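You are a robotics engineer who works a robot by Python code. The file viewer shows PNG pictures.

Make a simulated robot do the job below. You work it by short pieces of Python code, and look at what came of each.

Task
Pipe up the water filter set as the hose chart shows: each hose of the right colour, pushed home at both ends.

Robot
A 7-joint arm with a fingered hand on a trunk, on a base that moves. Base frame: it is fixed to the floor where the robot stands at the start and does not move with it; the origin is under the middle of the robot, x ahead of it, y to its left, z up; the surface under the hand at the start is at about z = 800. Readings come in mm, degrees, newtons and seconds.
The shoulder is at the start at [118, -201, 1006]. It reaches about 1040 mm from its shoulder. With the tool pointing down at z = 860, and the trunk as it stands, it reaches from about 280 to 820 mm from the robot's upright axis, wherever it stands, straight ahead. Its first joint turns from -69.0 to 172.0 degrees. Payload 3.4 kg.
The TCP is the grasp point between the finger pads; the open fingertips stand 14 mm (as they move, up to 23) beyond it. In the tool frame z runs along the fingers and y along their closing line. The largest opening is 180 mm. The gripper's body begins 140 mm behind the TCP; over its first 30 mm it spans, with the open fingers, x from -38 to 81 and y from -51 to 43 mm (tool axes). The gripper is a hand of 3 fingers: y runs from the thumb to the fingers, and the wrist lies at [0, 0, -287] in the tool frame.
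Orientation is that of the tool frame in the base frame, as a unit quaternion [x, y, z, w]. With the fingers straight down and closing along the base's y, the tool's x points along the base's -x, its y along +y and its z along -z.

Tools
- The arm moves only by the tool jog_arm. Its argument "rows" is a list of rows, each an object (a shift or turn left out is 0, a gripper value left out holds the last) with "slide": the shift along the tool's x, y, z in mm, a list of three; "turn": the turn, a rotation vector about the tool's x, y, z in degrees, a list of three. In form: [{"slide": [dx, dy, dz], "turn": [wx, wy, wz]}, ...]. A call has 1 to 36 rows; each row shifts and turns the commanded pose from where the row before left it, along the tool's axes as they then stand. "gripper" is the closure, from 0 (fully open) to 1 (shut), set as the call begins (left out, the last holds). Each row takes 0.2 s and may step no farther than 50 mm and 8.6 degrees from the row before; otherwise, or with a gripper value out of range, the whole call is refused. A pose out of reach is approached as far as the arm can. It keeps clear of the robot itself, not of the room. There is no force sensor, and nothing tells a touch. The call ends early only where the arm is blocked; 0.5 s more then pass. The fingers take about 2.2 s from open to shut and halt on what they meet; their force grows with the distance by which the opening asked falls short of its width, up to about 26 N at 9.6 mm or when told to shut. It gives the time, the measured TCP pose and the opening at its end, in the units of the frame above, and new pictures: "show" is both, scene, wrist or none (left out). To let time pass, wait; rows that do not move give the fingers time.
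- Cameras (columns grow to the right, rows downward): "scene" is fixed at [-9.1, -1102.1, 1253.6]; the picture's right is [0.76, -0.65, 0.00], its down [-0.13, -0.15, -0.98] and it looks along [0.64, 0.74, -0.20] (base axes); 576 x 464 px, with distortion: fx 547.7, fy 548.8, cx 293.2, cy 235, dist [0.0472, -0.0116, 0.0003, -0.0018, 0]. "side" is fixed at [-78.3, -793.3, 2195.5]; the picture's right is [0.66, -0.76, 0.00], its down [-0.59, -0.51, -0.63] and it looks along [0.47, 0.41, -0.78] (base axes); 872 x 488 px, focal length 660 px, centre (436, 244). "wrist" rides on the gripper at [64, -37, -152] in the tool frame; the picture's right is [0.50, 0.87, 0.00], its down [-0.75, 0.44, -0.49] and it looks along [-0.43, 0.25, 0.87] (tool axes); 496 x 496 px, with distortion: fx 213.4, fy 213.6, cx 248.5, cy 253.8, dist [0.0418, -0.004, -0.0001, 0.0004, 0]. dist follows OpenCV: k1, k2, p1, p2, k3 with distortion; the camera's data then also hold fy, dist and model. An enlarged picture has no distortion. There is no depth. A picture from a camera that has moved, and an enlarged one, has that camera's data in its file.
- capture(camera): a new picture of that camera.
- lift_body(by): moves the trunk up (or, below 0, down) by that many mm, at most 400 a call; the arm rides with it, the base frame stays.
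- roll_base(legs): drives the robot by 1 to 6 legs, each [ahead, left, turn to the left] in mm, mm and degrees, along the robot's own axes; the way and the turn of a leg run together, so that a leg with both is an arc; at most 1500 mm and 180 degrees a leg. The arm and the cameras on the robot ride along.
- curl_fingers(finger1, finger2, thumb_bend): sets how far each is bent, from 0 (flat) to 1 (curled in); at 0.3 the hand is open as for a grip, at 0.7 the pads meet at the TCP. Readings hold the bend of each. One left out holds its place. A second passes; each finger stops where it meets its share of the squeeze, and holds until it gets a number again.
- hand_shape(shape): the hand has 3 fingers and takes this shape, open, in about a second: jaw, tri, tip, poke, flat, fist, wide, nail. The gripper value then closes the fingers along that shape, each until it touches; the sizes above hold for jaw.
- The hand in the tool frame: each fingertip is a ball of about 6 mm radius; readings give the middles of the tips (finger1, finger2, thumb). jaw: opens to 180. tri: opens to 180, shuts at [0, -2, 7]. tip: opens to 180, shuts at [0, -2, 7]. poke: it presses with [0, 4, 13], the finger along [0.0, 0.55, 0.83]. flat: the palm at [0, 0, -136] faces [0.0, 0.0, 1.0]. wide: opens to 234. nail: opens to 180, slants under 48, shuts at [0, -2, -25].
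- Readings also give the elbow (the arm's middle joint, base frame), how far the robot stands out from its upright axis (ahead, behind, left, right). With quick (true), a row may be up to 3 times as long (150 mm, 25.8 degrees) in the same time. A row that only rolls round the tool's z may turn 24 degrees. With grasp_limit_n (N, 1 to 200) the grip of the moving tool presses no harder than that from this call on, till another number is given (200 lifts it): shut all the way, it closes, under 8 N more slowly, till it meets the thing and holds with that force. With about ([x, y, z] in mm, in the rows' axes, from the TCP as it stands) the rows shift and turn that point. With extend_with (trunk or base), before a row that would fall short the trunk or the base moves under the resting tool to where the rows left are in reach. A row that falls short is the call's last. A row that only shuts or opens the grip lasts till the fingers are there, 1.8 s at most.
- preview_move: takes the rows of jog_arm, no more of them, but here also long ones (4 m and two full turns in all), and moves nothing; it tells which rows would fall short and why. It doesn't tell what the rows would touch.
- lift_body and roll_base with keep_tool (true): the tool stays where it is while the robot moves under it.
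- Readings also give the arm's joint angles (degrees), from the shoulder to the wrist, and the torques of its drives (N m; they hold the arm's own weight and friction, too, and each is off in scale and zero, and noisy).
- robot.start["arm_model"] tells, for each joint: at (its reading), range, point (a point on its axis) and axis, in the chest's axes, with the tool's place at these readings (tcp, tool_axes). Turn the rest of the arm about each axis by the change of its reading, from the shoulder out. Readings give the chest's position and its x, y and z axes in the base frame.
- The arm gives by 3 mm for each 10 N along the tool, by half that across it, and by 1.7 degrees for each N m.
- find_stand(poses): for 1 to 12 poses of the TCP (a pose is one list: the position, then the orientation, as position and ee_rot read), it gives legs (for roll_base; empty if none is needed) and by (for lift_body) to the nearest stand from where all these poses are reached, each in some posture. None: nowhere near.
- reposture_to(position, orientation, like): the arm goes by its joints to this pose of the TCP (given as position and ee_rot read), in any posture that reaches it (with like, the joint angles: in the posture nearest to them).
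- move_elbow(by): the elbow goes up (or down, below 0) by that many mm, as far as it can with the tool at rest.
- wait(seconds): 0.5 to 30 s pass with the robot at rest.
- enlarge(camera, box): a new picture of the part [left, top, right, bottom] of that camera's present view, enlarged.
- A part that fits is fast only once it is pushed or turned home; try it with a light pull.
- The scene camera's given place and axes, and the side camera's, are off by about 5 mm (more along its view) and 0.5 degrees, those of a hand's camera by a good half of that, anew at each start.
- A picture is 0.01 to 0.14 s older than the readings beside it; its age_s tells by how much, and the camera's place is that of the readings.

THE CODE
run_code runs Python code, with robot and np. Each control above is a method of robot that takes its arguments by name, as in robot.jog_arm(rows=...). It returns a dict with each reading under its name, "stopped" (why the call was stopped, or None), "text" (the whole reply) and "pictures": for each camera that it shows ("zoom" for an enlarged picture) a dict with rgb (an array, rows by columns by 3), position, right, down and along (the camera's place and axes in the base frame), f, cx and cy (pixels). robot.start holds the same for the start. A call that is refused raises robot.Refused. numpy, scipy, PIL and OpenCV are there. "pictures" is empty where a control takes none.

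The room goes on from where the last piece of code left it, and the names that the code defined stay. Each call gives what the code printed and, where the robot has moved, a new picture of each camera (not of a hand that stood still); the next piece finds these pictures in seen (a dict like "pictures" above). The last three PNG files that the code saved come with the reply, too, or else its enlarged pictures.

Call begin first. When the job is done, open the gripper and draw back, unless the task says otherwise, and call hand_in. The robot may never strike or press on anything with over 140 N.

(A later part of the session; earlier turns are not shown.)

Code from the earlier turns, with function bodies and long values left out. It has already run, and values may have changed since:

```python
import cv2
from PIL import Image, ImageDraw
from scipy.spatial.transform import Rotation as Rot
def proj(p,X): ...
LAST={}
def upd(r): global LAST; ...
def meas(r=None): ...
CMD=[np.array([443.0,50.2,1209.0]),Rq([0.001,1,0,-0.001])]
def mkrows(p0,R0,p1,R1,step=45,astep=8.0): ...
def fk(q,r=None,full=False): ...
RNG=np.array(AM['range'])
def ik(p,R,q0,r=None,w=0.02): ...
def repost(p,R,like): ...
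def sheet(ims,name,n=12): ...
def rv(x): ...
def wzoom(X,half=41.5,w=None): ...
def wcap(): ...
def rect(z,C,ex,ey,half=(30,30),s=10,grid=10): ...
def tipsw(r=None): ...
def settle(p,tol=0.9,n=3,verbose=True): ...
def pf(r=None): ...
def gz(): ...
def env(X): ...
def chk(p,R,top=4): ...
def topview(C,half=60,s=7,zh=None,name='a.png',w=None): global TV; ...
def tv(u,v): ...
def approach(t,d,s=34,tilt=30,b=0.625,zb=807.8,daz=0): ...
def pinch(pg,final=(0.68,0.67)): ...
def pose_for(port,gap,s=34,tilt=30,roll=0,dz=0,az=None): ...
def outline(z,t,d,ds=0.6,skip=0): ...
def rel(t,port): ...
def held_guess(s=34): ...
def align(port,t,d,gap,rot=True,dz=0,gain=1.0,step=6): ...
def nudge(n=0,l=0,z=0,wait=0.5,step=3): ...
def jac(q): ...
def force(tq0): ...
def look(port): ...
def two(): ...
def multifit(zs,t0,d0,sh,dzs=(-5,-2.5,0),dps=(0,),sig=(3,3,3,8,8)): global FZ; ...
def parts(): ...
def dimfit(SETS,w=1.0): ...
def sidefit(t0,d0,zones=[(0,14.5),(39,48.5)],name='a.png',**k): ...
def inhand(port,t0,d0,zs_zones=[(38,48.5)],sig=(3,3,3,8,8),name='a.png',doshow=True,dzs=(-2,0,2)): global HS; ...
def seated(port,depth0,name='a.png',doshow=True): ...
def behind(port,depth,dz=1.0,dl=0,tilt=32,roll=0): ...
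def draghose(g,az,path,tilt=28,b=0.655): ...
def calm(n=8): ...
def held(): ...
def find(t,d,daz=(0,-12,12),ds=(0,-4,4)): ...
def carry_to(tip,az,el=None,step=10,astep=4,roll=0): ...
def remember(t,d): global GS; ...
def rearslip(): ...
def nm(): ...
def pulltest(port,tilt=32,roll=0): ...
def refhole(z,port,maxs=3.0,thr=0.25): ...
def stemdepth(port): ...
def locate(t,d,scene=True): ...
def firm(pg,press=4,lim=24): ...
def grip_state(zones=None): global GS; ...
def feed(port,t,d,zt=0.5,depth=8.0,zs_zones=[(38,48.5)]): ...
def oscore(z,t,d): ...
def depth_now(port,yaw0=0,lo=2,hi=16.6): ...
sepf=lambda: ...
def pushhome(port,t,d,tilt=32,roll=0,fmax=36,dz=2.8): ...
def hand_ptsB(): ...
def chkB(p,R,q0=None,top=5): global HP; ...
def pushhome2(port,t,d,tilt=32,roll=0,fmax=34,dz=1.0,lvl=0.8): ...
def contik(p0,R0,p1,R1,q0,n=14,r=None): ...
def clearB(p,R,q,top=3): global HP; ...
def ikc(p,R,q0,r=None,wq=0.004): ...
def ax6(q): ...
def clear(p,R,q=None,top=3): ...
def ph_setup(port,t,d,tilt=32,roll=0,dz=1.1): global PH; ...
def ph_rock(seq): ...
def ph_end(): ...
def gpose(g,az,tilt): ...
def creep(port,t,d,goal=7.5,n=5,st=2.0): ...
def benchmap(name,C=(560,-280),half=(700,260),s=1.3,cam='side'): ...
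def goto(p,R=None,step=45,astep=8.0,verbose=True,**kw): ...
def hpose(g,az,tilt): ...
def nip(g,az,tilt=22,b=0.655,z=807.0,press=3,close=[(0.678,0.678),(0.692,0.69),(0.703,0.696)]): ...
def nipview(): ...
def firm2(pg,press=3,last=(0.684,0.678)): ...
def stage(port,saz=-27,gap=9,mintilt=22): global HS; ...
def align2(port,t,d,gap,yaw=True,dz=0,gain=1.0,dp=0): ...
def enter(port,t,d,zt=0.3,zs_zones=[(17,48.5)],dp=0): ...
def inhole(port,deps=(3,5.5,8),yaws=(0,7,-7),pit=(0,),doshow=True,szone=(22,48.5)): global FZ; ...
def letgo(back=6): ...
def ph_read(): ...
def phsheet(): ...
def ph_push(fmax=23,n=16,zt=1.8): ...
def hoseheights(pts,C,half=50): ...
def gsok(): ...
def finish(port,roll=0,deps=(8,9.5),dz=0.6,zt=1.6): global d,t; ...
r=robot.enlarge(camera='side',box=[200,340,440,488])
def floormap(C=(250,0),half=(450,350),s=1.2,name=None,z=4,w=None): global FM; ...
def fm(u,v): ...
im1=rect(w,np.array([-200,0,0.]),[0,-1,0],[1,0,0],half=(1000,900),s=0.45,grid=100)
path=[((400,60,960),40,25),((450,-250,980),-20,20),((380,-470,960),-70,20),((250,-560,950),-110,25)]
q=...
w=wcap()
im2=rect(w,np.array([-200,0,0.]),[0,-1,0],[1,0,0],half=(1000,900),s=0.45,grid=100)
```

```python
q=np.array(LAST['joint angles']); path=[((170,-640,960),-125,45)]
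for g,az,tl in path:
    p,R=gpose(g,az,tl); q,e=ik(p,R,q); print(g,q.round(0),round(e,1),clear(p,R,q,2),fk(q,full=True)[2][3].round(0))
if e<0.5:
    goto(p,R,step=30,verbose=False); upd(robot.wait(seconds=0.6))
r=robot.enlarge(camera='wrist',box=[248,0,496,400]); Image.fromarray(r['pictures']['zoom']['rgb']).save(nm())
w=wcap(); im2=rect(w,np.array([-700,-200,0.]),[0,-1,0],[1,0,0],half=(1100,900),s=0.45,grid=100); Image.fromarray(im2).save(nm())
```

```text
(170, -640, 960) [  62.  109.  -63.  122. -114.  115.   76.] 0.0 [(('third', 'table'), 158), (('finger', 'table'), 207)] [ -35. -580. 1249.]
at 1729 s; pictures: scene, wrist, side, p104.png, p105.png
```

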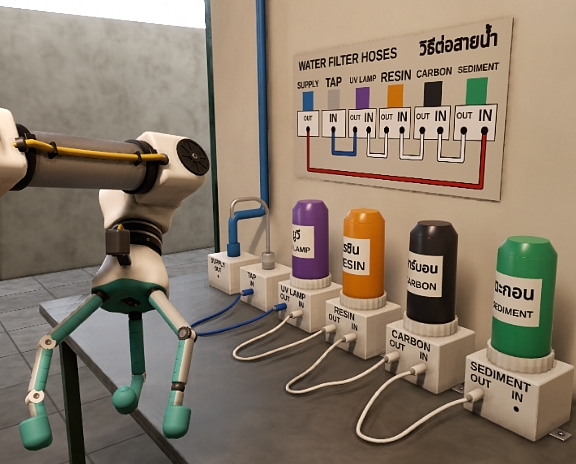

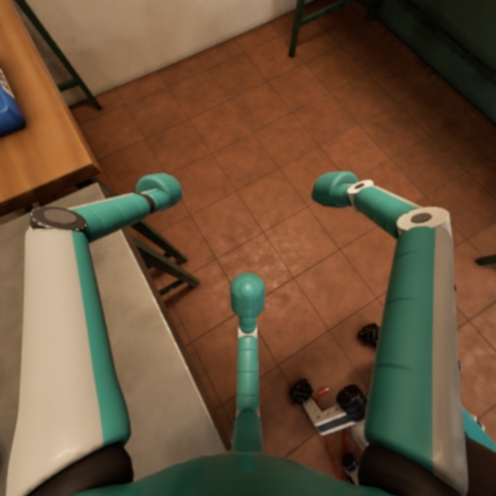

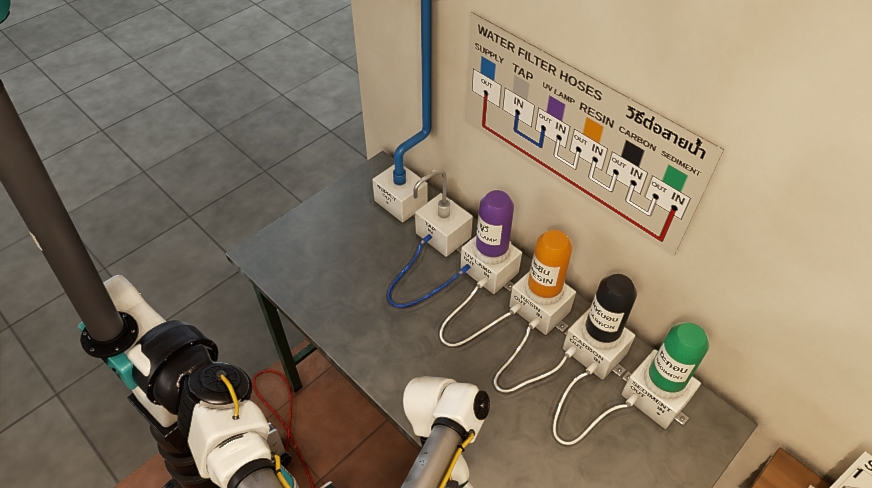

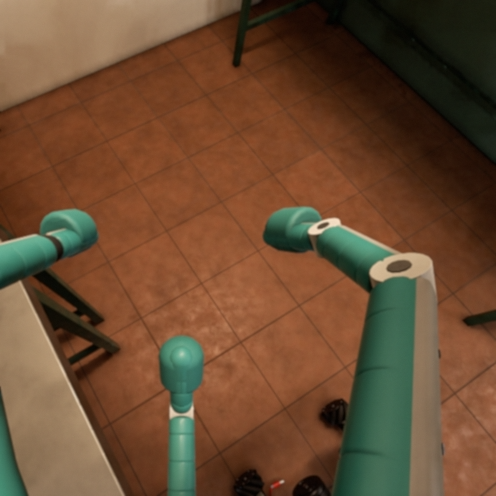

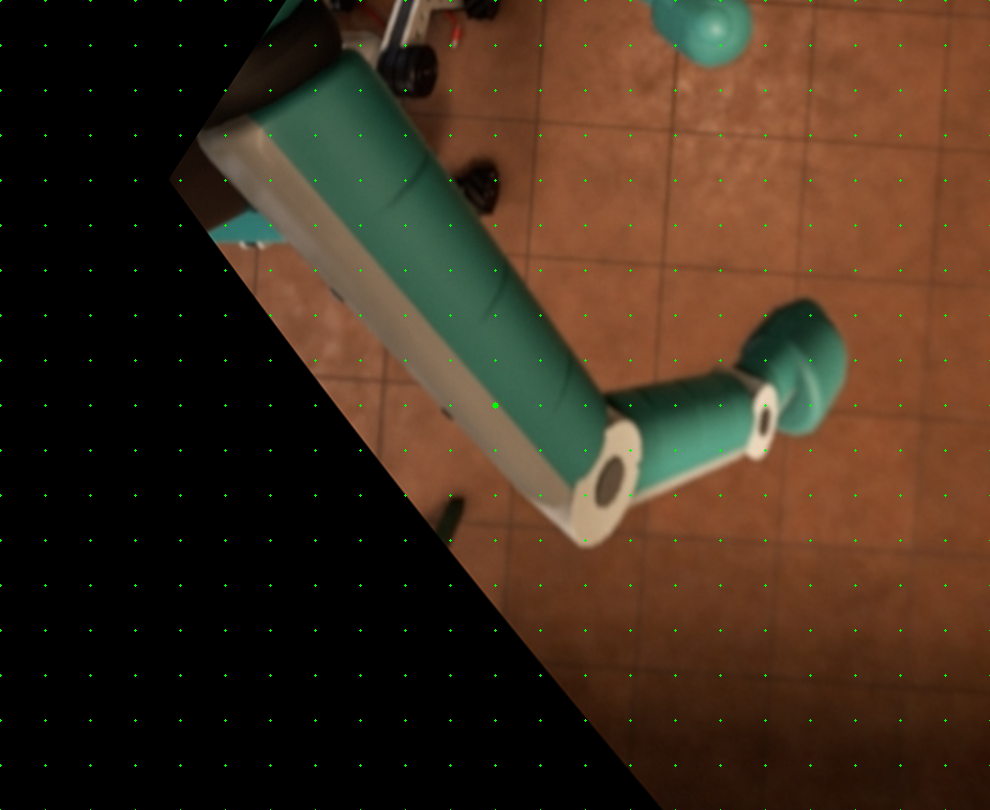

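```python
CA=np.array([-0.43,0.25,0.87]); CA/=np.linalg.norm(CA); CP=np.array([64,-37,-152.])
def lookposes(C,T,q0,n=24):
    a=np.array(T,float)-C; a/=np.linalg.norm(a); R0=Rot.align_vectors([a],[CA])[0].as_matrix(); out=[]
    for k in range(n):
        R=rv(a*360*k/n)@R0; p=np.array(C)-R@CP
        q,w=contik(*meas(),p,R,q0,n=8)
        if w<0.5: out.append((np.abs(q-q0).max(),k,p,R,q))
    return sorted(out,key=lambda o:o[0])
q0=np.array(LAST['joint angles'])
for C in ([230,-680,1100],[200,-750,1000]):
    o=lookposes(np.array(C,float),(-900,-250,450),q0)
    for m,k,p,R,q in o[:4]: print(C,k,round(m),p.round(0),R[:,2].round(2),q.round(0),clear(p,R,q,2),fk(q,full=True)[2][3].round(0))
```

```text
[230, -680, 1100] 18 59 [  88. -638. 1019.] [-0.88 -0.2  -0.44] [  8. 119. -39.  98. -85. 115.  20.] [(('finger', 'table'), 231), (('palm', 'table'), 251)] [  53. -552. 1357.]
[230, -680, 1100] 17 70 [  89. -638. 1017.] [-0.81 -0.19 -0.55] [ 22. 119. -45. 101. -88. 115.   6.] [(('finger', 'table'), 230), (('palm', 'table'), 268)] [  12. -555. 1348.]
[230, -680, 1100] 19 73 [  86. -637. 1022.] [-0.93 -0.17 -0.32] [ -5. 120. -34.  95. -82. 115.  32.] [(('palm', 'table'), 234), (('finger', 'table'), 237)] [  96. -547. 1358.]
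[230, -680, 1100] 16 84 [  91. -637. 1015.] [-0.74 -0.16 -0.65] [ 35. 119. -51. 101. -88. 115.  -9.] [(('finger', 'table'), 233), (('palm', 'table'), 285)] [ -26. -555. 1335.]
[200, -750, 1000] 18 61 [  56. -697.  930.] [-0.92 -0.13 -0.38] [  9. 105. -46.  83. -96. 115.  15.] [(('palm', 'table'), 165), (('wrist', 'table'), 176)] [  55. -583. 1265.]
[200, -750, 1000] 17 75 [  57. -697.  927.] [-0.86 -0.13 -0.49] [  34.  106.  -62.   87. -100.  115.    1.] [(('finger', 'table'), 179), (('palm', 'table'), 184)] [  13. -583. 1261.]
[200, -750, 1000] 19 83 [  55. -696.  932.] [-0.96 -0.1  -0.26] [-16. 106. -30.  78. -92. 115.  27.] [(('palm', 'table'), 146), (('wrist2', 'table'), 153)] [  97. -579. 1262.]
[200, -750, 1000] 16 89 [  59. -696.  925.] [-0.79 -0.1  -0.6 ] [ 47. 109. -70.  88. -99. 113. -14.] [(('finger', 'table'), 178), (('camera', 'table'), 201)] [ -17. -579. 1263.]
at 1729 s; pictures: none, as the robot has not moved
```

```python
o=lookposes(np.array([230,-700,1080.]),(-900,-350,450),q0)
m,k,p,R,q=o[0]; print(p,q.round(0))
PB=(CMD[0].copy(),CMD[1].copy())
try: goto(p,R,step=25,astep=5)
except RuntimeError as e: print(e)
upd(robot.wait(seconds=0.6)); w=wcap(); print(w['position'],w['along'])
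im=w['rgb'].copy()
for X in [(-900,-110,0),(-700,0,0),(-700,250,0),(-700,-250,0),(-900,-110,750)]:
    u,v=proj(w,np.array(X,float)); cv2.circle(im,(int(u),int(v)),3,(255,255,0),1)
Image.fromarray(im).resize((992,992)).save(nm())
```

```text
[  85.02 -666.82  999.7 ] [ 12. 116. -42.  97. -93. 115.  15.]
at [  85.02 -666.82  999.7 ] err [ 0.38 -1.28 -2.  ] [-0.03  0.03 -0.12] q [-2.9, 127.8, -41.9, 98.4, -80.2, 99.8, 13.5]
[ 229.44 -699.56 1077.99] [-0.84  0.26 -0.47]
at 1733 s; pictures: scene, wrist, side, p106.png
```

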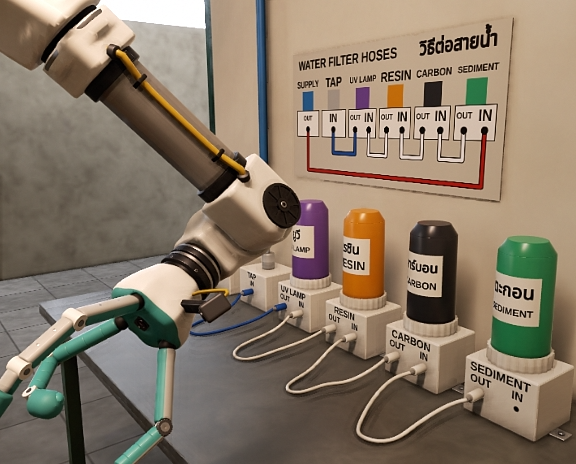

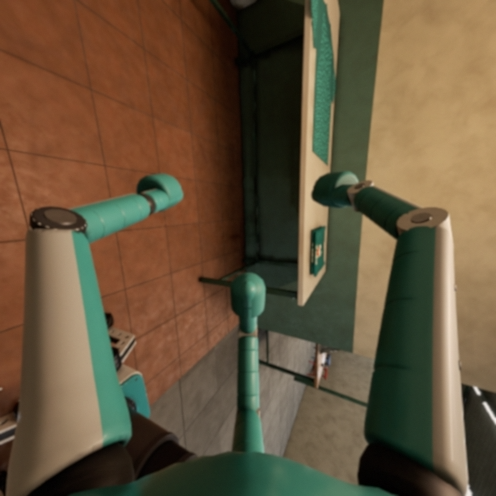

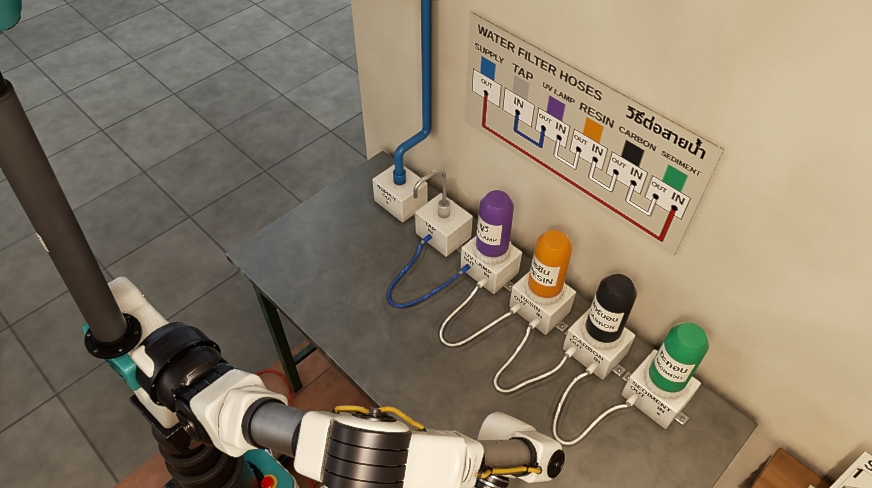

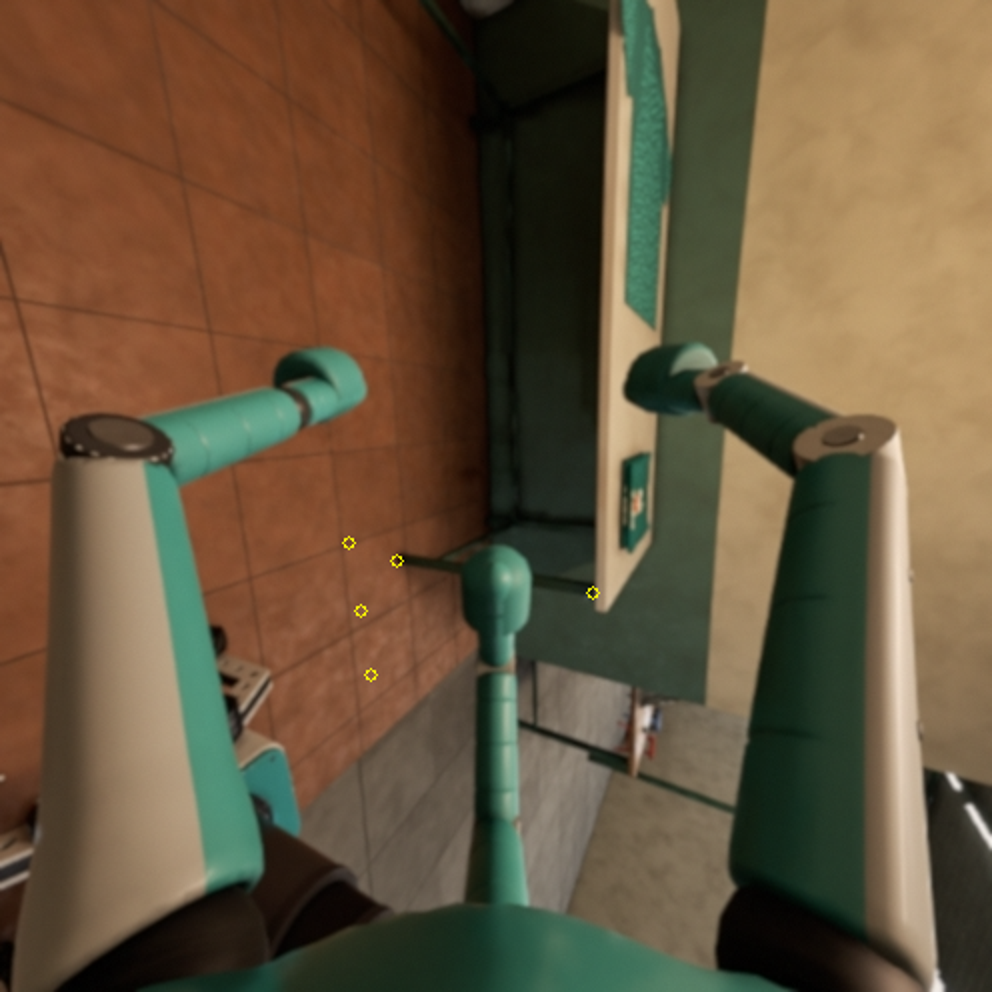

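```python
goto(PB[0],PB[1],step=25,astep=5,verbose=False)
for g,az,tl in [((250,-560,960),-110,25),((380,-470,970),-70,20),((470,-300,970),-25,22),((480,-120,960),15,25)]:
    p,R=gpose(g,az,tl); goto(p,R,step=35,verbose=False)
print(LAST['joint angles'],LAST['elbow'])
r=upd(robot.roll_base(legs=[[-400,0,0]])); print(r['text']); upd(robot.wait(seconds=0.6)); CMD[0],CMD[1]=meas()
zz=floormap(C=(230,150),half=(400,300),s=1.3)
```

```text
[-29.9, 137.6, 42.1, 129.8, -87.4, 50.4, 3.0] [242.5, -444.5, 1396.4]
t: 1746.1
position: [67.2, -125.3, 966.1]
ee_rot: [0.967, -0.133, 0.202, -0.081]
finger_gap: 93.4
shape: fingers
bend: [0.45, 0.74, 0.45]
fingertips: [[54.1, 30.8, 7.2], [-12.5, 7.4, -45.3], [-0.2, -62.9, 8.4]]
joint angles: [-29.9, 137.5, 42.1, 129.8, -87.4, 50.4, 3.1]
joint torques: [13.95, 6.22, 6.39, -4.06, 0.37, -0.25, 0.01]
elbow: [-164.5, -448.5, 1393.8]
trunk travel left (down, up): [-272.0, 271.0]
robot x, y, heading: [-405.4, 0.4, -0.9]
stands out: [526.0, 269.0, 238.0, 534.0]
chest position: [-370.1, -3.6, 1165.7]
chest axes: [[0.9948, -0.0105, -0.1013], [0.011, 0.9999, 0.0041], [0.1012, -0.0052, 0.9949]]
at 1747 s; pictures: scene, wrist, side, p107.png
```

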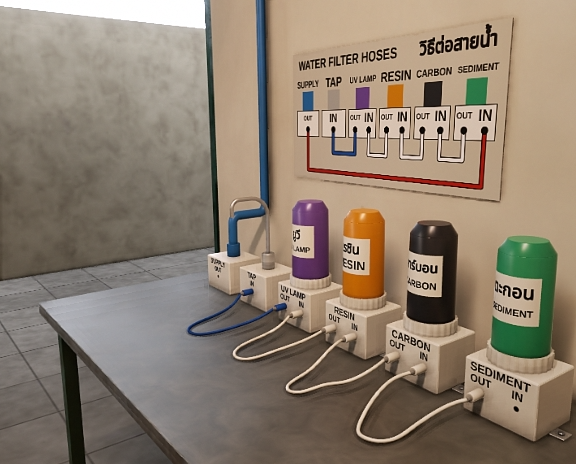

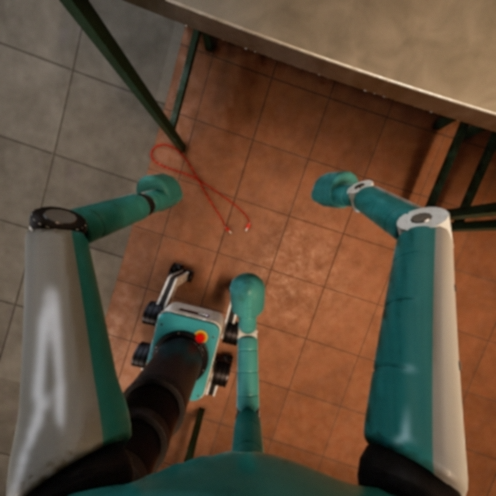

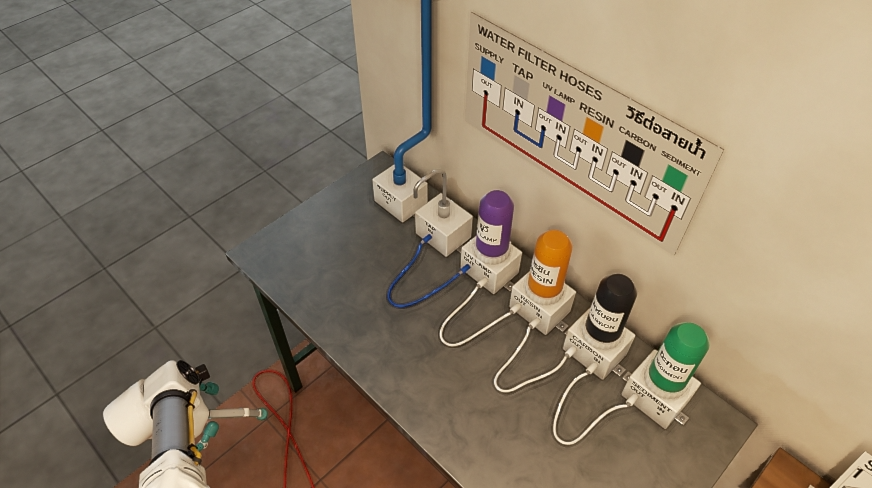

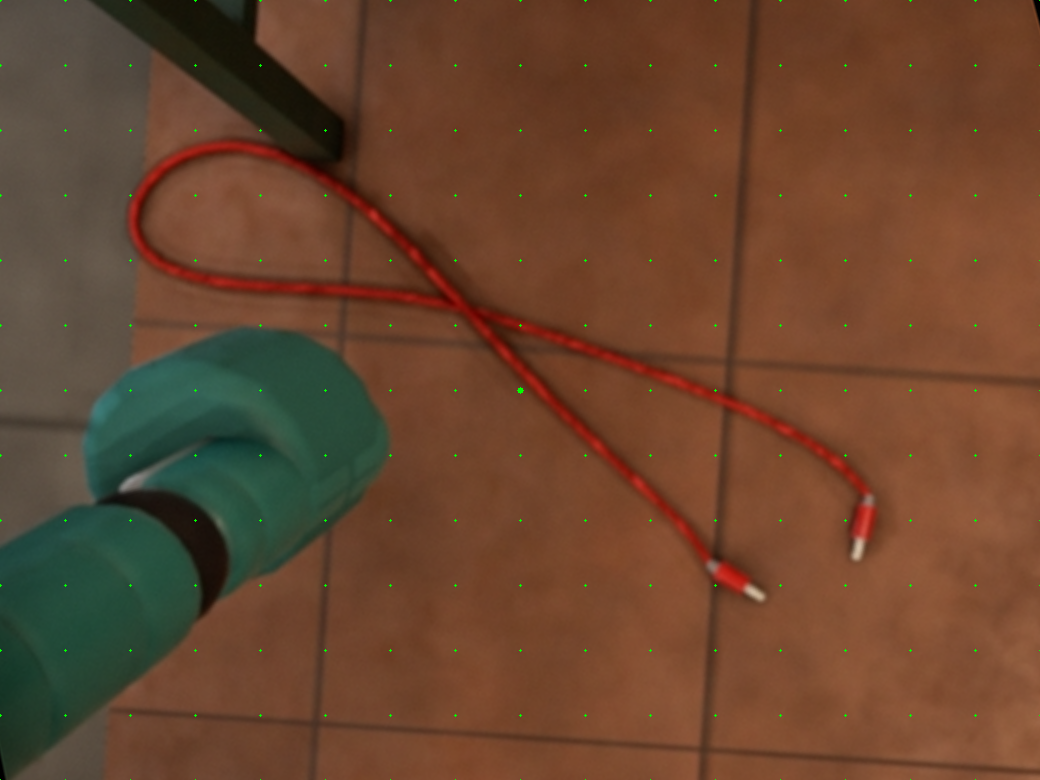

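```python
upd(robot.curl_fingers(finger1=0.6,thumb_bend=0.6))
p,R=gpose((60,-100,900),35,20); q,e=ikc(p,R,[100,50,-95,120,-95,70,-20],wq=0.02); print(q.round(0),e)
q0=np.array(LAST['joint angles'])
for a in np.linspace(0,1,6): pp,RR,J=fk(q0+(q-q0)*a,full=True); print(pp.round(0),J[3].round(0),clear(pp,RR,q0+(q-q0)*a,1))
repost(p,R,q)
r=upd(robot.lift_body(by=-265)); print(r['text']); upd(robot.wait(seconds=0.6)); CMD[0],CMD[1]=meas()
```

```text
[103.  56. -94. 127. -97.  73. -24.] 0.0017791630984337412
[  64. -124.  967.] [-168. -449. 1391.] [(('finger', 'table'), 311)]
[  81. -293. 1003.] [-299. -528. 1361.] [(('finger', 'table'), 325)]
[  62. -340.  975.] [-360. -576. 1259.] [(('finger', 'table'), 318)]
[  63. -270.  932.] [-323. -587. 1158.] [(('finger', 'table'), 286)]
[  62. -158.  915.] [-220. -561. 1126.] [(('finger', 'table'), 272)]
[  52. -105.  904.] [-121. -506. 1191.] [(('finger', 'table'), 276)]
[52.0, -105.1, 904.7] [99.0, 56.1, -89.8, 127.5, -98.9, 75.1, -22.7] (array([-0.19,  0.37,  0.72]), array([ 0.1 , -0.16, -0.11]))
t: 1757.3
position: [49.7, -106.0, 604.1]
ee_rot: [0.991, 0.037, 0.086, -0.096]
finger_gap: 35.8
shape: fingers
bend: [0.6, 0.74, 0.6]
fingertips: [[24.9, 14.5, 7.9], [-12.5, 7.4, -45.3], [-0.1, -29.2, 8.6]]
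joint angles: [95.1, 55.1, -59.4, 144.1, -101.7, 94.4, -12.2]
joint torques: [12.5, 3.9, 5.87, 0.82, 0.66, -0.36, 0.02]
elbow: [-5.6, -501.5, 797.4]
trunk travel left (down, up): [-7.0, 536.0]
robot x, y, heading: [-405.5, 0.4, -0.9]
stands out: [599.0, 266.0, 238.0, 583.0]
chest position: [-234.4, -4.9, 900.3]
chest axes: [[0.8383, -0.0067, -0.5452], [0.0109, 0.9999, 0.0044], [0.5451, -0.0096, 0.8383]]
at 1758 s; pictures: scene, wrist, side
```

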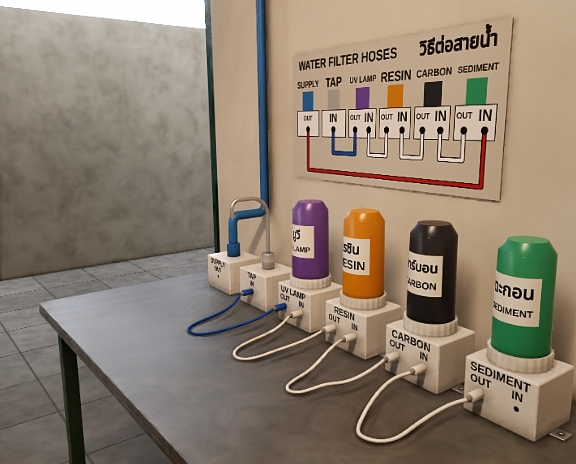

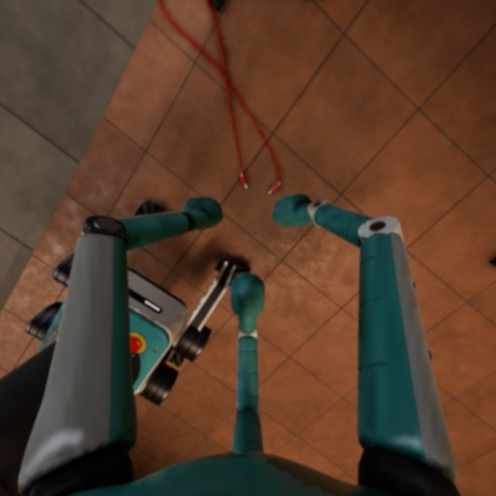

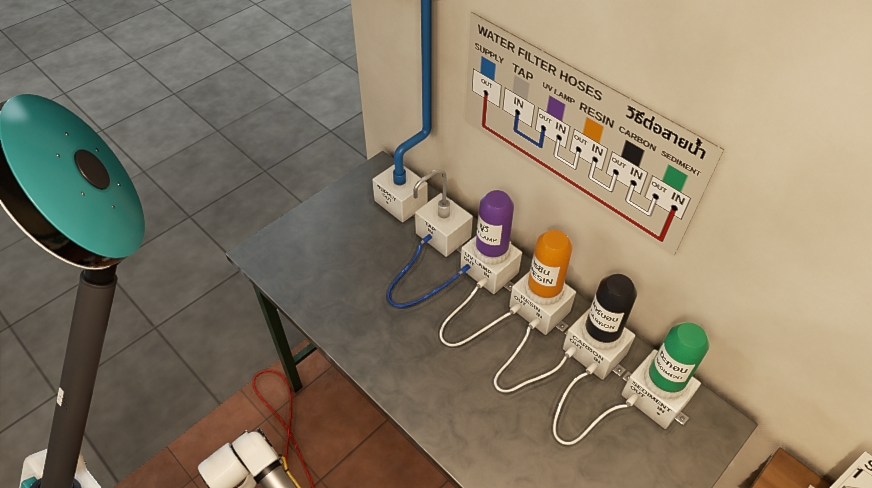

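```python
import inspect
ims=[]
for c in ['scene','side','wrist']:
    r=robot.capture(camera=c); Image.fromarray(r['pictures'][c]['rgb']).save(nm())
```

```text
at 1758 s; pictures: p108.png, p109.png, p110.png
```

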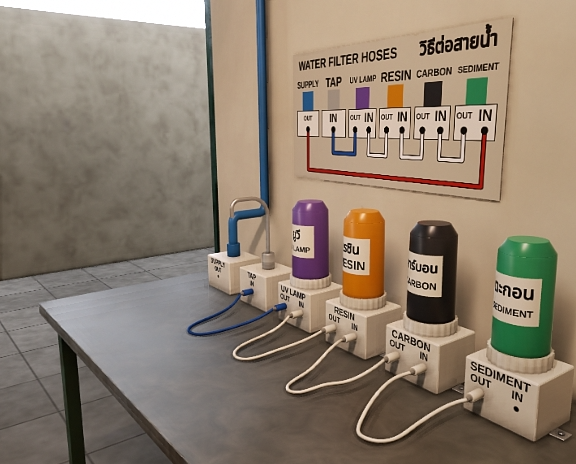

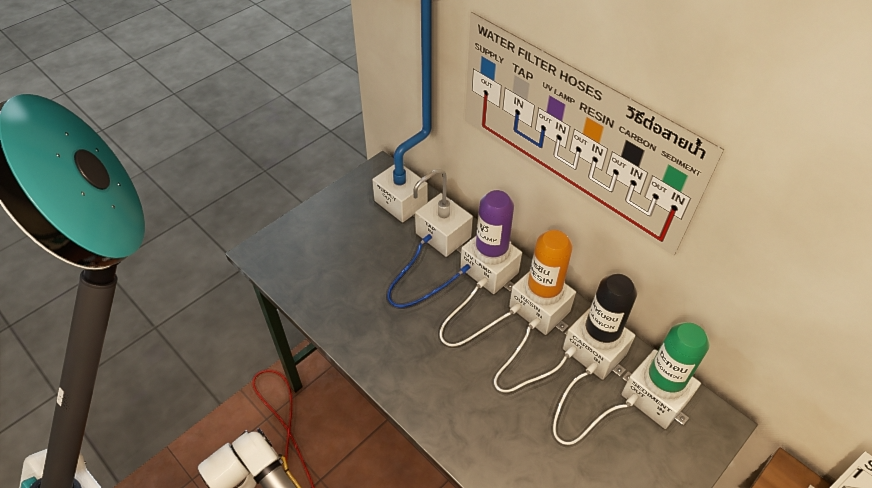

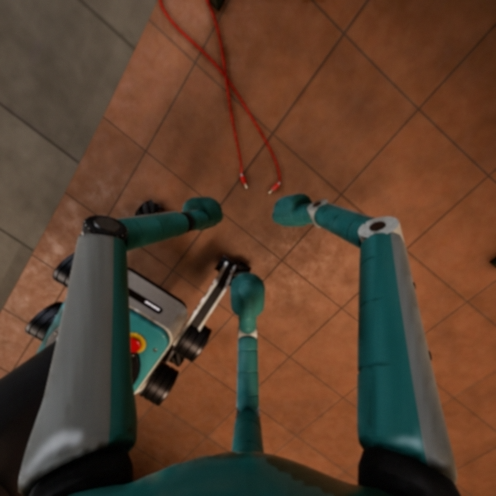

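```python
print(RNG)
def fake(dx,dy,r=None):
    r=dict(r or LAST); r['chest position']=list(np.array(r['chest position'])+[dx,dy,0]); return r
q0=np.array(LAST['joint angles'])
print('shoulder',fk(q0,full=True)[2].round(0))
for bx,by in [(-260,150),(-260,250),(-260,350),(-230,250),(-200,300)]:
    r=fake(bx+405.6,by)
    p0,R0=fk(q0,r)
    p,R=hpose([315,212,7],45,20)
    q,e=contik(p0,R0,p,R,q0,r=r); J=fk(q,r,True)[2]
    print(bx,by,q.round(0),round(e,1),'elbow',J[3].round(0))
```

```text
[[ -66.  170.]
 [ -23.  147.]
 [-147.  147.]
 [   2.  144.]
 [-164.  164.]
 [-115.  115.]
 [-172.  172.]]
shoulder [[-223. -129.  891.]
 [-224. -204.  891.]
 [-167. -299.  860.]
 [  -6. -506.  792.]
 [  38. -401.  823.]
 [  -0. -161.  883.]
 [   9. -150.  830.]]
-260 150 [  63.    5.  -87.   34. -133.   23.  -57.] 0.0 elbow [117. -54. 558.]
-260 250 [  63.   17.  -89.   43. -125.   20.  -64.] 0.0 elbow [113. -37. 566.]
-260 350 [  60.   27.  -85.   44. -105.   16.  -90.] 0.0 elbow [ 85.   2. 572.]
-230 250 [  63.   19.  -92.   50. -136.   21.  -50.] 0.0 elbow [138. -53. 567.]
-200 300 [  62.   26.  -93.   57. -141.   20.  -46.] 0.0 elbow [152. -48. 576.]
at 1758 s; pictures: none, as the robot has not moved
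```

```python
r=upd(robot.roll_base(legs=[[-4,260,0],[170,0,0]])); print(r['text']); CMD[0],CMD[1]=meas()
floormap(C=(250,150),half=(400,330),s=1.3)
```

```text
t: 1761.0
position: [218.1, 155.7, 603.0]
ee_rot: [0.991, 0.041, 0.085, -0.093]
finger_gap: 35.8
shape: fingers
bend: [0.6, 0.74, 0.6]
fingertips: [[24.9, 14.5, 7.9], [-12.5, 7.4, -45.3], [-0.1, -29.2, 8.6]]
joint angles: [95.0, 55.0, -59.5, 144.1, -102.0, 94.3, -12.3]
joint torques: [12.8, 4.48, 6.9, 0.85, 0.67, -0.05, 0.07]
elbow: [164.1, -248.9, 793.3]
trunk travel left (down, up): [-8.0, 534.0]
robot x, y, heading: [-234.1, 253.9, -0.3]
stands out: [600.0, 272.0, 264.0, 577.0]
chest position: [-68.2, 257.2, 901.9]
chest axes: [[0.8382, -0.0041, -0.5454], [0.003, 1.0, -0.0029], [0.5454, 0.0008, 0.8382]]
at 1761 s; pictures: scene, wrist, side, p111.png
```

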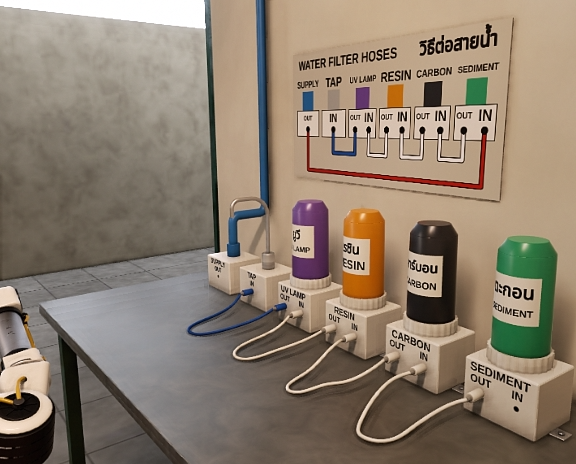

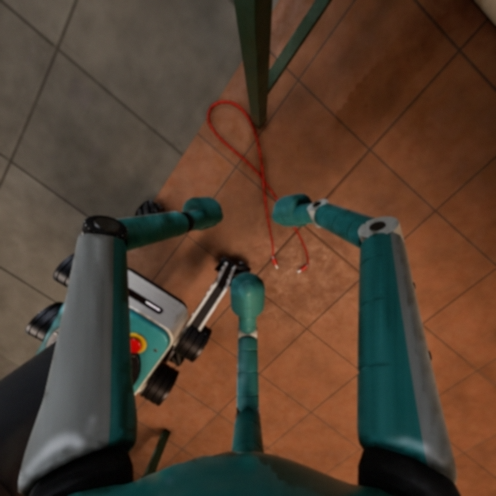

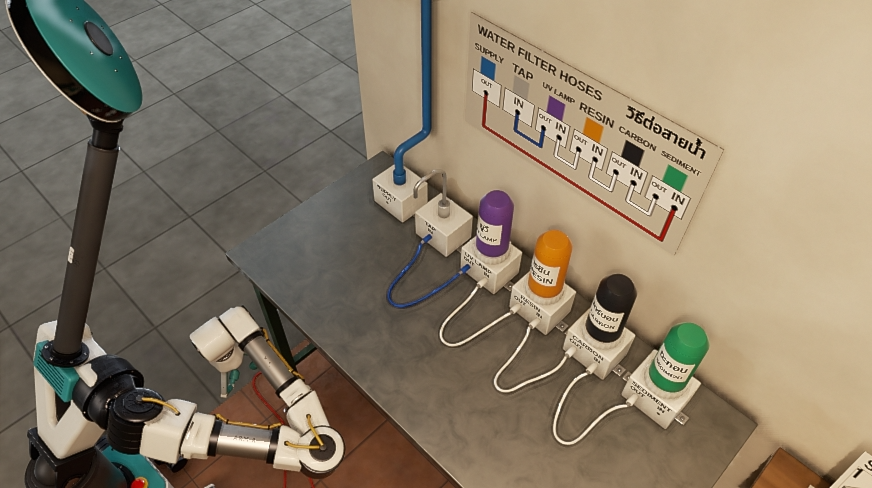

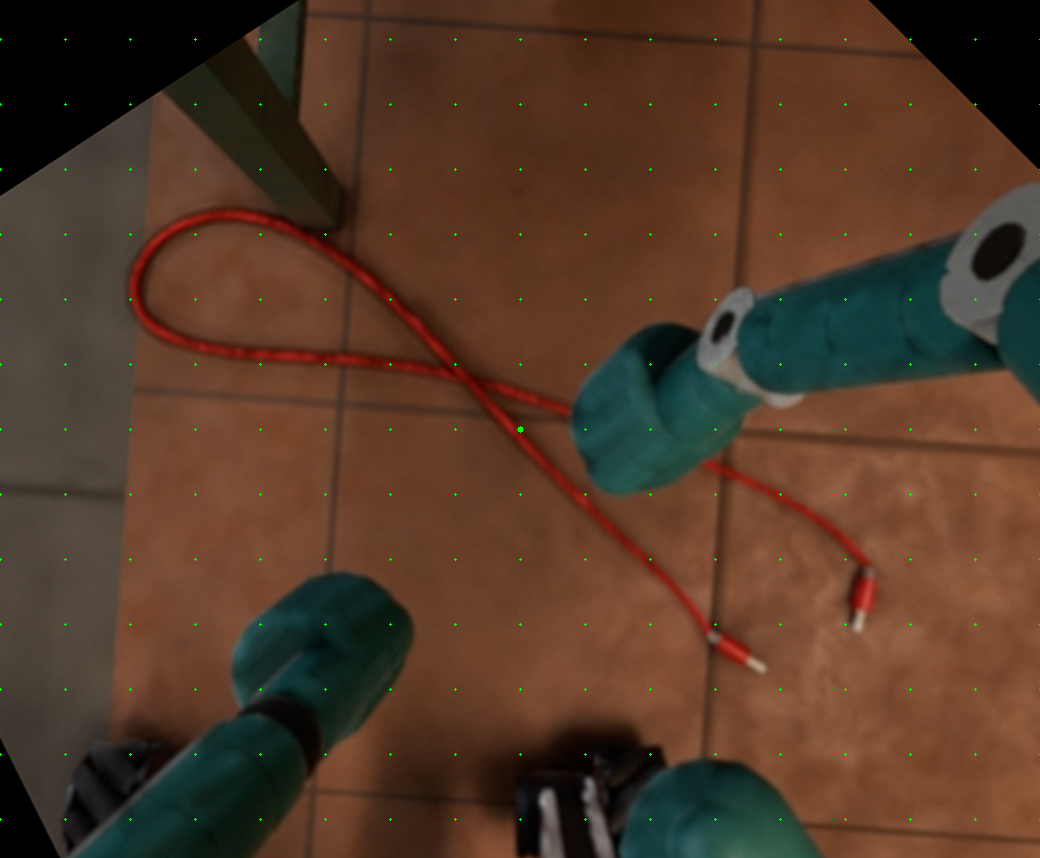

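```python
p,R=hpose([250,150,260],45,20)
rows=mkrows(CMD[0],CMD[1],p,R,45,8); print(robot.preview_move(rows=rows)['text'][:500])
q,e=contik(CMD[0],CMD[1],p,R,LAST['joint angles']); print(q.round(0),e,fk(q,full=True)[2][3])
goto(p,R); upd(robot.wait(seconds=0.5)); print(LAST['elbow'],LAST['trunk travel left (down, up)'])
ZA=floormap(C=(320,270),half=(200,130),s=2.6)
```

```text
every row is in reach
fingertips at the last pose, as now bent (base frame): [[276.0, 138.0, 262.0], [226.0, 122.0, 303.0], [241.0, 174.0, 263.0]]
[  67.   54.  -82.  114. -146.   52.  -34.] 0.002371775399555807 [  86.7  -235.82  688.97]
at [245.98 145.98 265.38] err [ 0.82 -3.68 -1.78] [0.45 0.   0.35] q [65.3, 54.2, -80.4, 115.0, -146.0, 52.5, -35.1]
[83.2, -241.8, 684.8] [-8.0, 534.0]
at 1764 s; pictures: scene, wrist, side, p112.png
```

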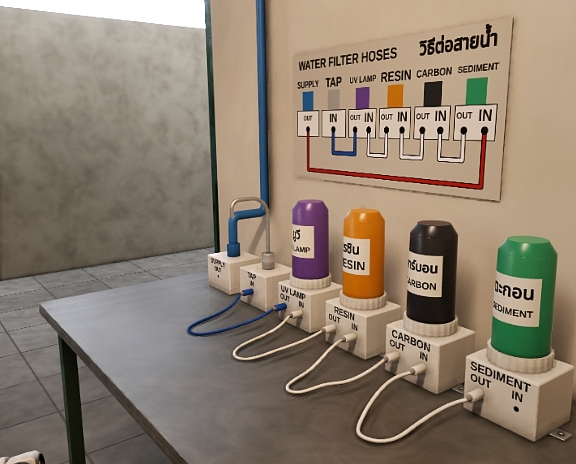

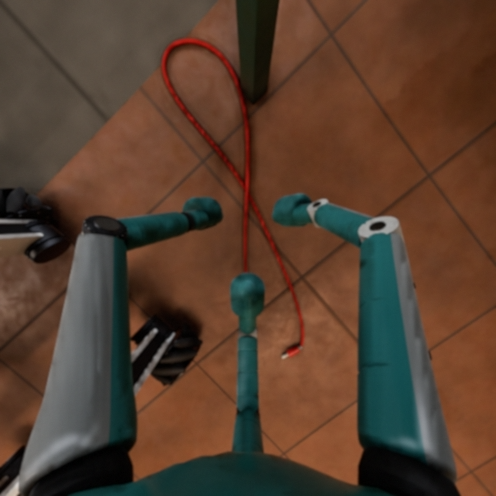

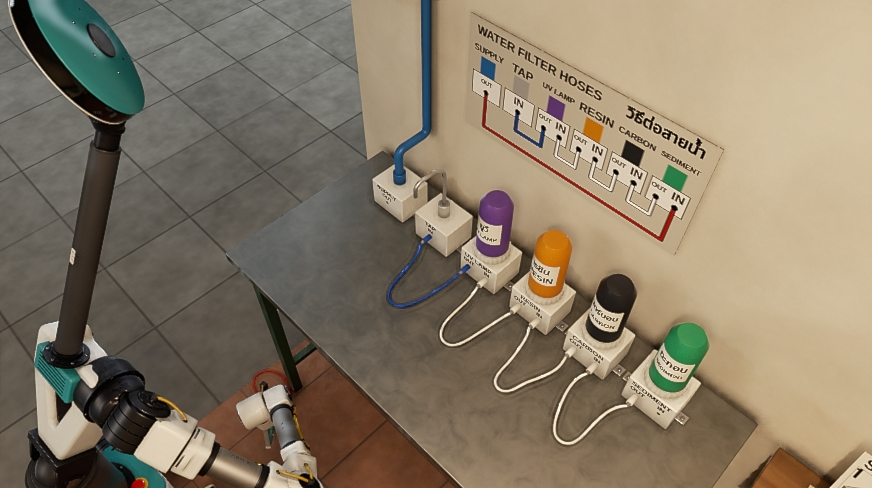

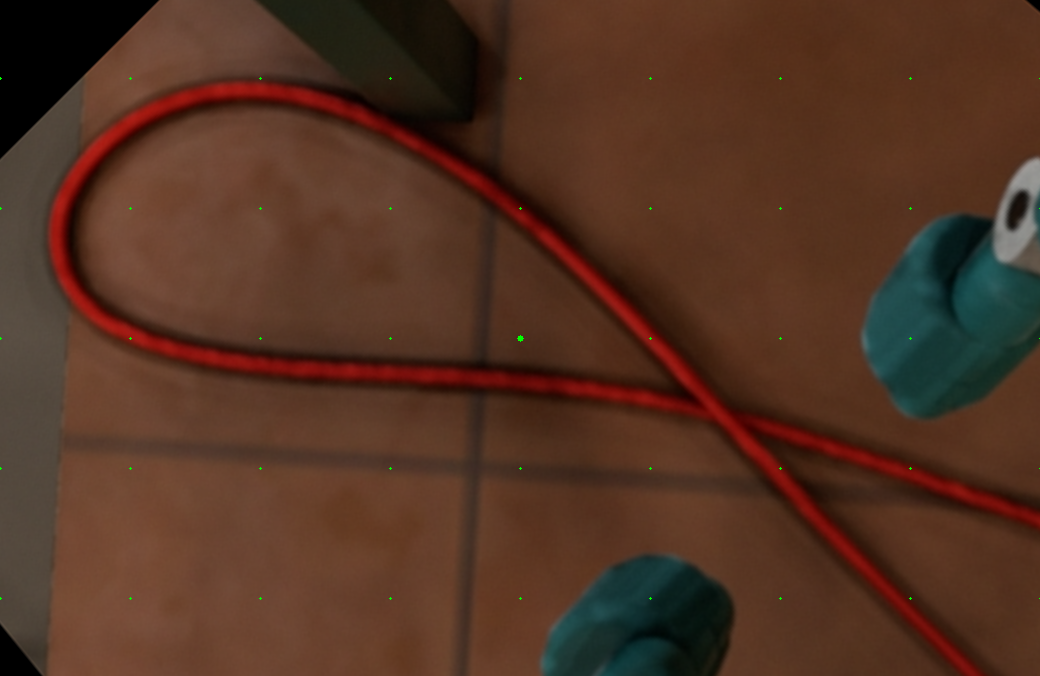

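```python
Zs=[]
n45=np.array([-0.707,0.707,0])
for off in [-55,55]:
    p,R=hpose(np.array([285,185,70])+off*n45,45,15)
    goto(p,R); upd(robot.wait(seconds=0.5))
    w=wcap(); z=wzoom(np.array([315,215,5.]),half=100,w=w); Zs.append(z)
def stripe(z,h,C=(315,215),half=(110,50),s=4):
    return rect(z,np.array([C[0],C[1],h]),[0.707,0.707,0],[-0.707,0.707,0],half=half,s=s,grid=10)
sheet([stripe(Zs[0],3),stripe(Zs[1],3)],nm(),n=1)
print(Zs[0]['position'],Zs[1]['position'])
```

```text
at [320.21 142.44  75.86] err [ 1.19 -0.84  2.44] [ 0.65 -0.34  0.34] q [65.6, 33.0, -85.9, 68.0, -132.9, 33.7, -55.0]
at [242.44 220.21  75.86] err [ 0.36  0.49 -0.36] [ 0.45 -0.47  0.19] q [59.3, 28.5, -84.8, 77.6, -152.3, 42.4, -36.8]
[341.56 160.63 243.99] [262.91 240.23 241.11]
at 1767 s; pictures: scene, wrist, side, p113.png
```

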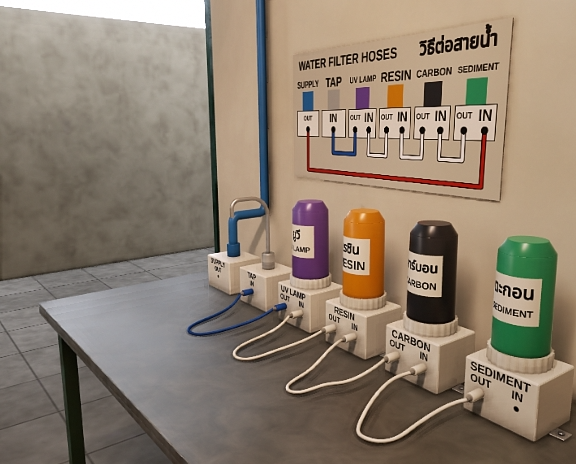

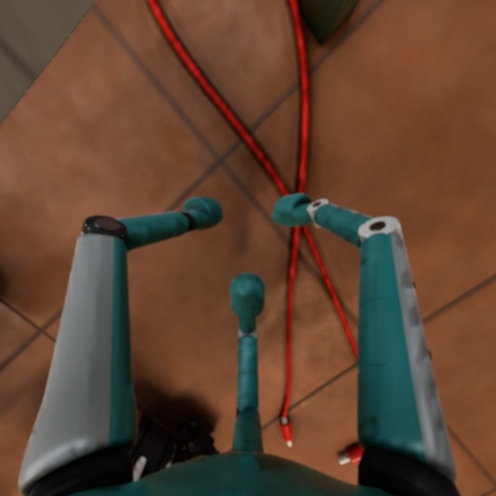

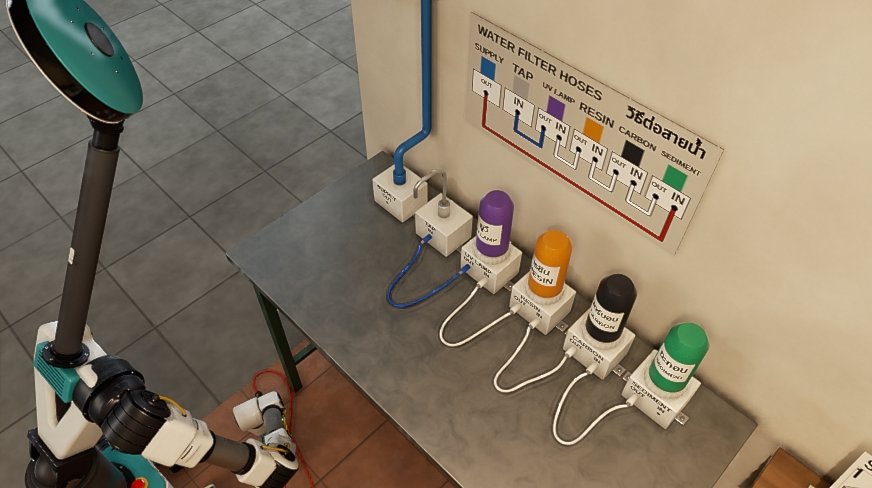

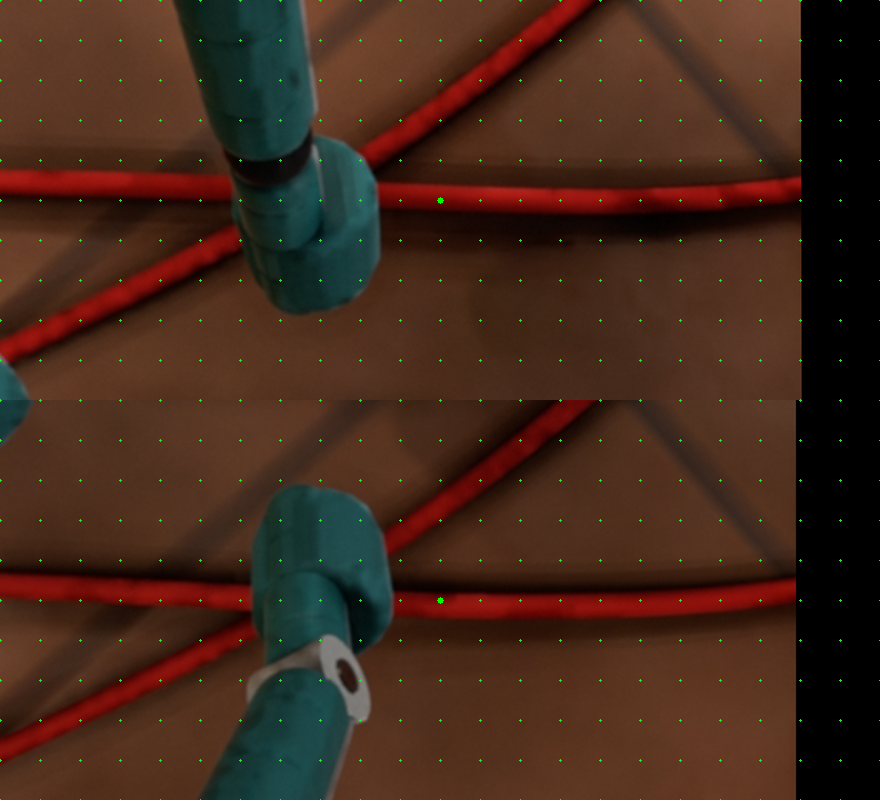

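```python
def redcent(z,h=3,C=(315,215),half=(110,50),s=4):
    im=rect(z,np.array([C[0],C[1],h]),[0.707,0.707,0],[-0.707,0.707,0],half=half,s=s,grid=0).astype(float)
    sc=(im[...,0]-2.2*im[...,1])/(im[...,0]+20); sc=cv2.GaussianBlur(sc,(0,0),1.5)
    out={}
    for u in range(20,790,40):
        c=sc[:,u-6:u+6].mean(1)>0.2; runs=[];k=0
        while k<len(c):
            if c[k]:
                j=k
                while j<len(c) and c[j]: j+=1
                if j-k>10: runs.append((round(half[1]-(k+j)/2/s,2),round((j-k)/s,1)))
                k=j
            else: k+=1
        out[u/s-half[0]]=runs
    return out
A=redcent(Zs[0]);B=redcent(Zs[1])
for k in A:
    hs=[round(3+(a[0]-b[0])/0.463,1) for a,b in zip(A[k],B[k])] if len(A[k])==len(B[k]) else None
    print(k,A[k],B[k],hs)
```

```text
-105.0 [(4.0, 7.5), (-36.25, 7.5)] [(3.88, 7.8), (-35.62, 6.8)] [3.3, 1.6]
-95.0 [(3.75, 7.5), (-31.88, 8.2)] [(3.5, 8.0), (-30.75, 7.0)] [3.5, 0.6]
-85.0 [(3.62, 7.8), (-27.0, 8.0)] [(3.0, 8.0), (-25.88, 7.2)] [4.3, 0.6]
-75.0 [(3.25, 7.5), (-22.0, 8.5)] [(2.12, 8.8), (-20.88, 7.2)] [5.4, 0.6]
-65.0 [(3.12, 7.8), (-16.75, 9.0)] [(2.12, 7.8), (-16.0, 7.5)] [5.2, 1.4]
-55.0 [(2.5, 7.5), (-11.62, 9.8)] [(1.25, 8.0), (-10.62, 7.8)] [5.7, 0.8]
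-45.0 [] [] []
-35.0 [] [] []
-25.0 [] [] []
-15.0 [(12.0, 9.0)] [] None
-5.0 [(18.62, 9.8), (0.5, 8.5)] [(19.62, 8.8), (-0.75, 8.0)] [0.8, 5.7]
5.0 [(26.0, 10.0), (0.0, 8.5)] [(27.0, 9.5), (-0.88, 8.8)] [0.8, 4.9]
15.0 [(33.62, 10.2), (-0.25, 8.0)] [(34.62, 10.8), (-1.25, 8.5)] [0.8, 5.2]
25.0 [(41.5, 10.0), (-0.5, 8.0)] [(42.38, 11.2), (-1.38, 8.2)] [1.1, 4.9]
35.0 [(47.38, 5.2), (-0.62, 7.8)] [(47.38, 5.2), (-1.12, 8.2)] [3.0, 4.1]
45.0 [(-0.5, 7.5)] [(-1.0, 8.0)] [4.1]
55.0 [(-0.12, 7.8)] [(-0.62, 8.2)] [4.1]
65.0 [(0.25, 8.0)] [(-0.12, 8.2)] [3.8]
75.0 [(0.88, 7.8)] [(0.75, 8.0)] [3.3]
85.0 [(1.75, 8.0)] [(1.75, 8.0)] [3.0]
at 1767 s; pictures: none, as the robot has not moved
```

```python
g=np.array([312.2,212.2]); 
p,R=hpose([g[0],g[1],7],43,20)
upd(robot.curl_fingers(finger1=0.665,thumb_bend=0.665)); print(pf(),sepf())
goto(p+[0,0,40],R); goto(p+[0,0,12],step=10); settle(p+[0,0,12],n=3)
print(tipsw())
z=gz(); im=z['rgb'].copy()
T=tipsw()[[0,2]]
for X,c in [(T[0],(0,255,0)),(T[1],(0,255,0)),(np.r_[T.mean(0)[:2],8],(255,255,0)),(np.r_[g,8],(0,200,255))]:
    u,v=proj(z,X); cv2.circle(im,(int(u),int(v)),3,c,-1)
Image.fromarray(im).save(nm())
```

```text
bend [0.66, 0.74, 0.66] f1(f,s,z) [ 8.4 13.6  6.7] th [  7.  -14.    7.5] 27.638379113110087
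at [308.04 208.32  52.38] err [ 0.86  2.48 -1.58] [0.26 0.06 0.34] q [61.7, 25.3, -84.6, 63.5, -144.6, 30.2, -44.2]
at [308.04 208.32  24.38] err [ 2.26  0.38 -1.18] [ 0.18 -0.05  0.2 ] q [61.4, 21.9, -86.1, 54.6, -140.5, 24.7, -48.5]
settled [-0.34 -0.22 -0.38] cmd off [-3.03  0.23  1.06]
[[324.47 205.15  20.59]
 [286.53 187.92  61.52]
 [306.48 223.78  19.75]]
at 1774 s; pictures: scene, wrist, side, p114.png
```

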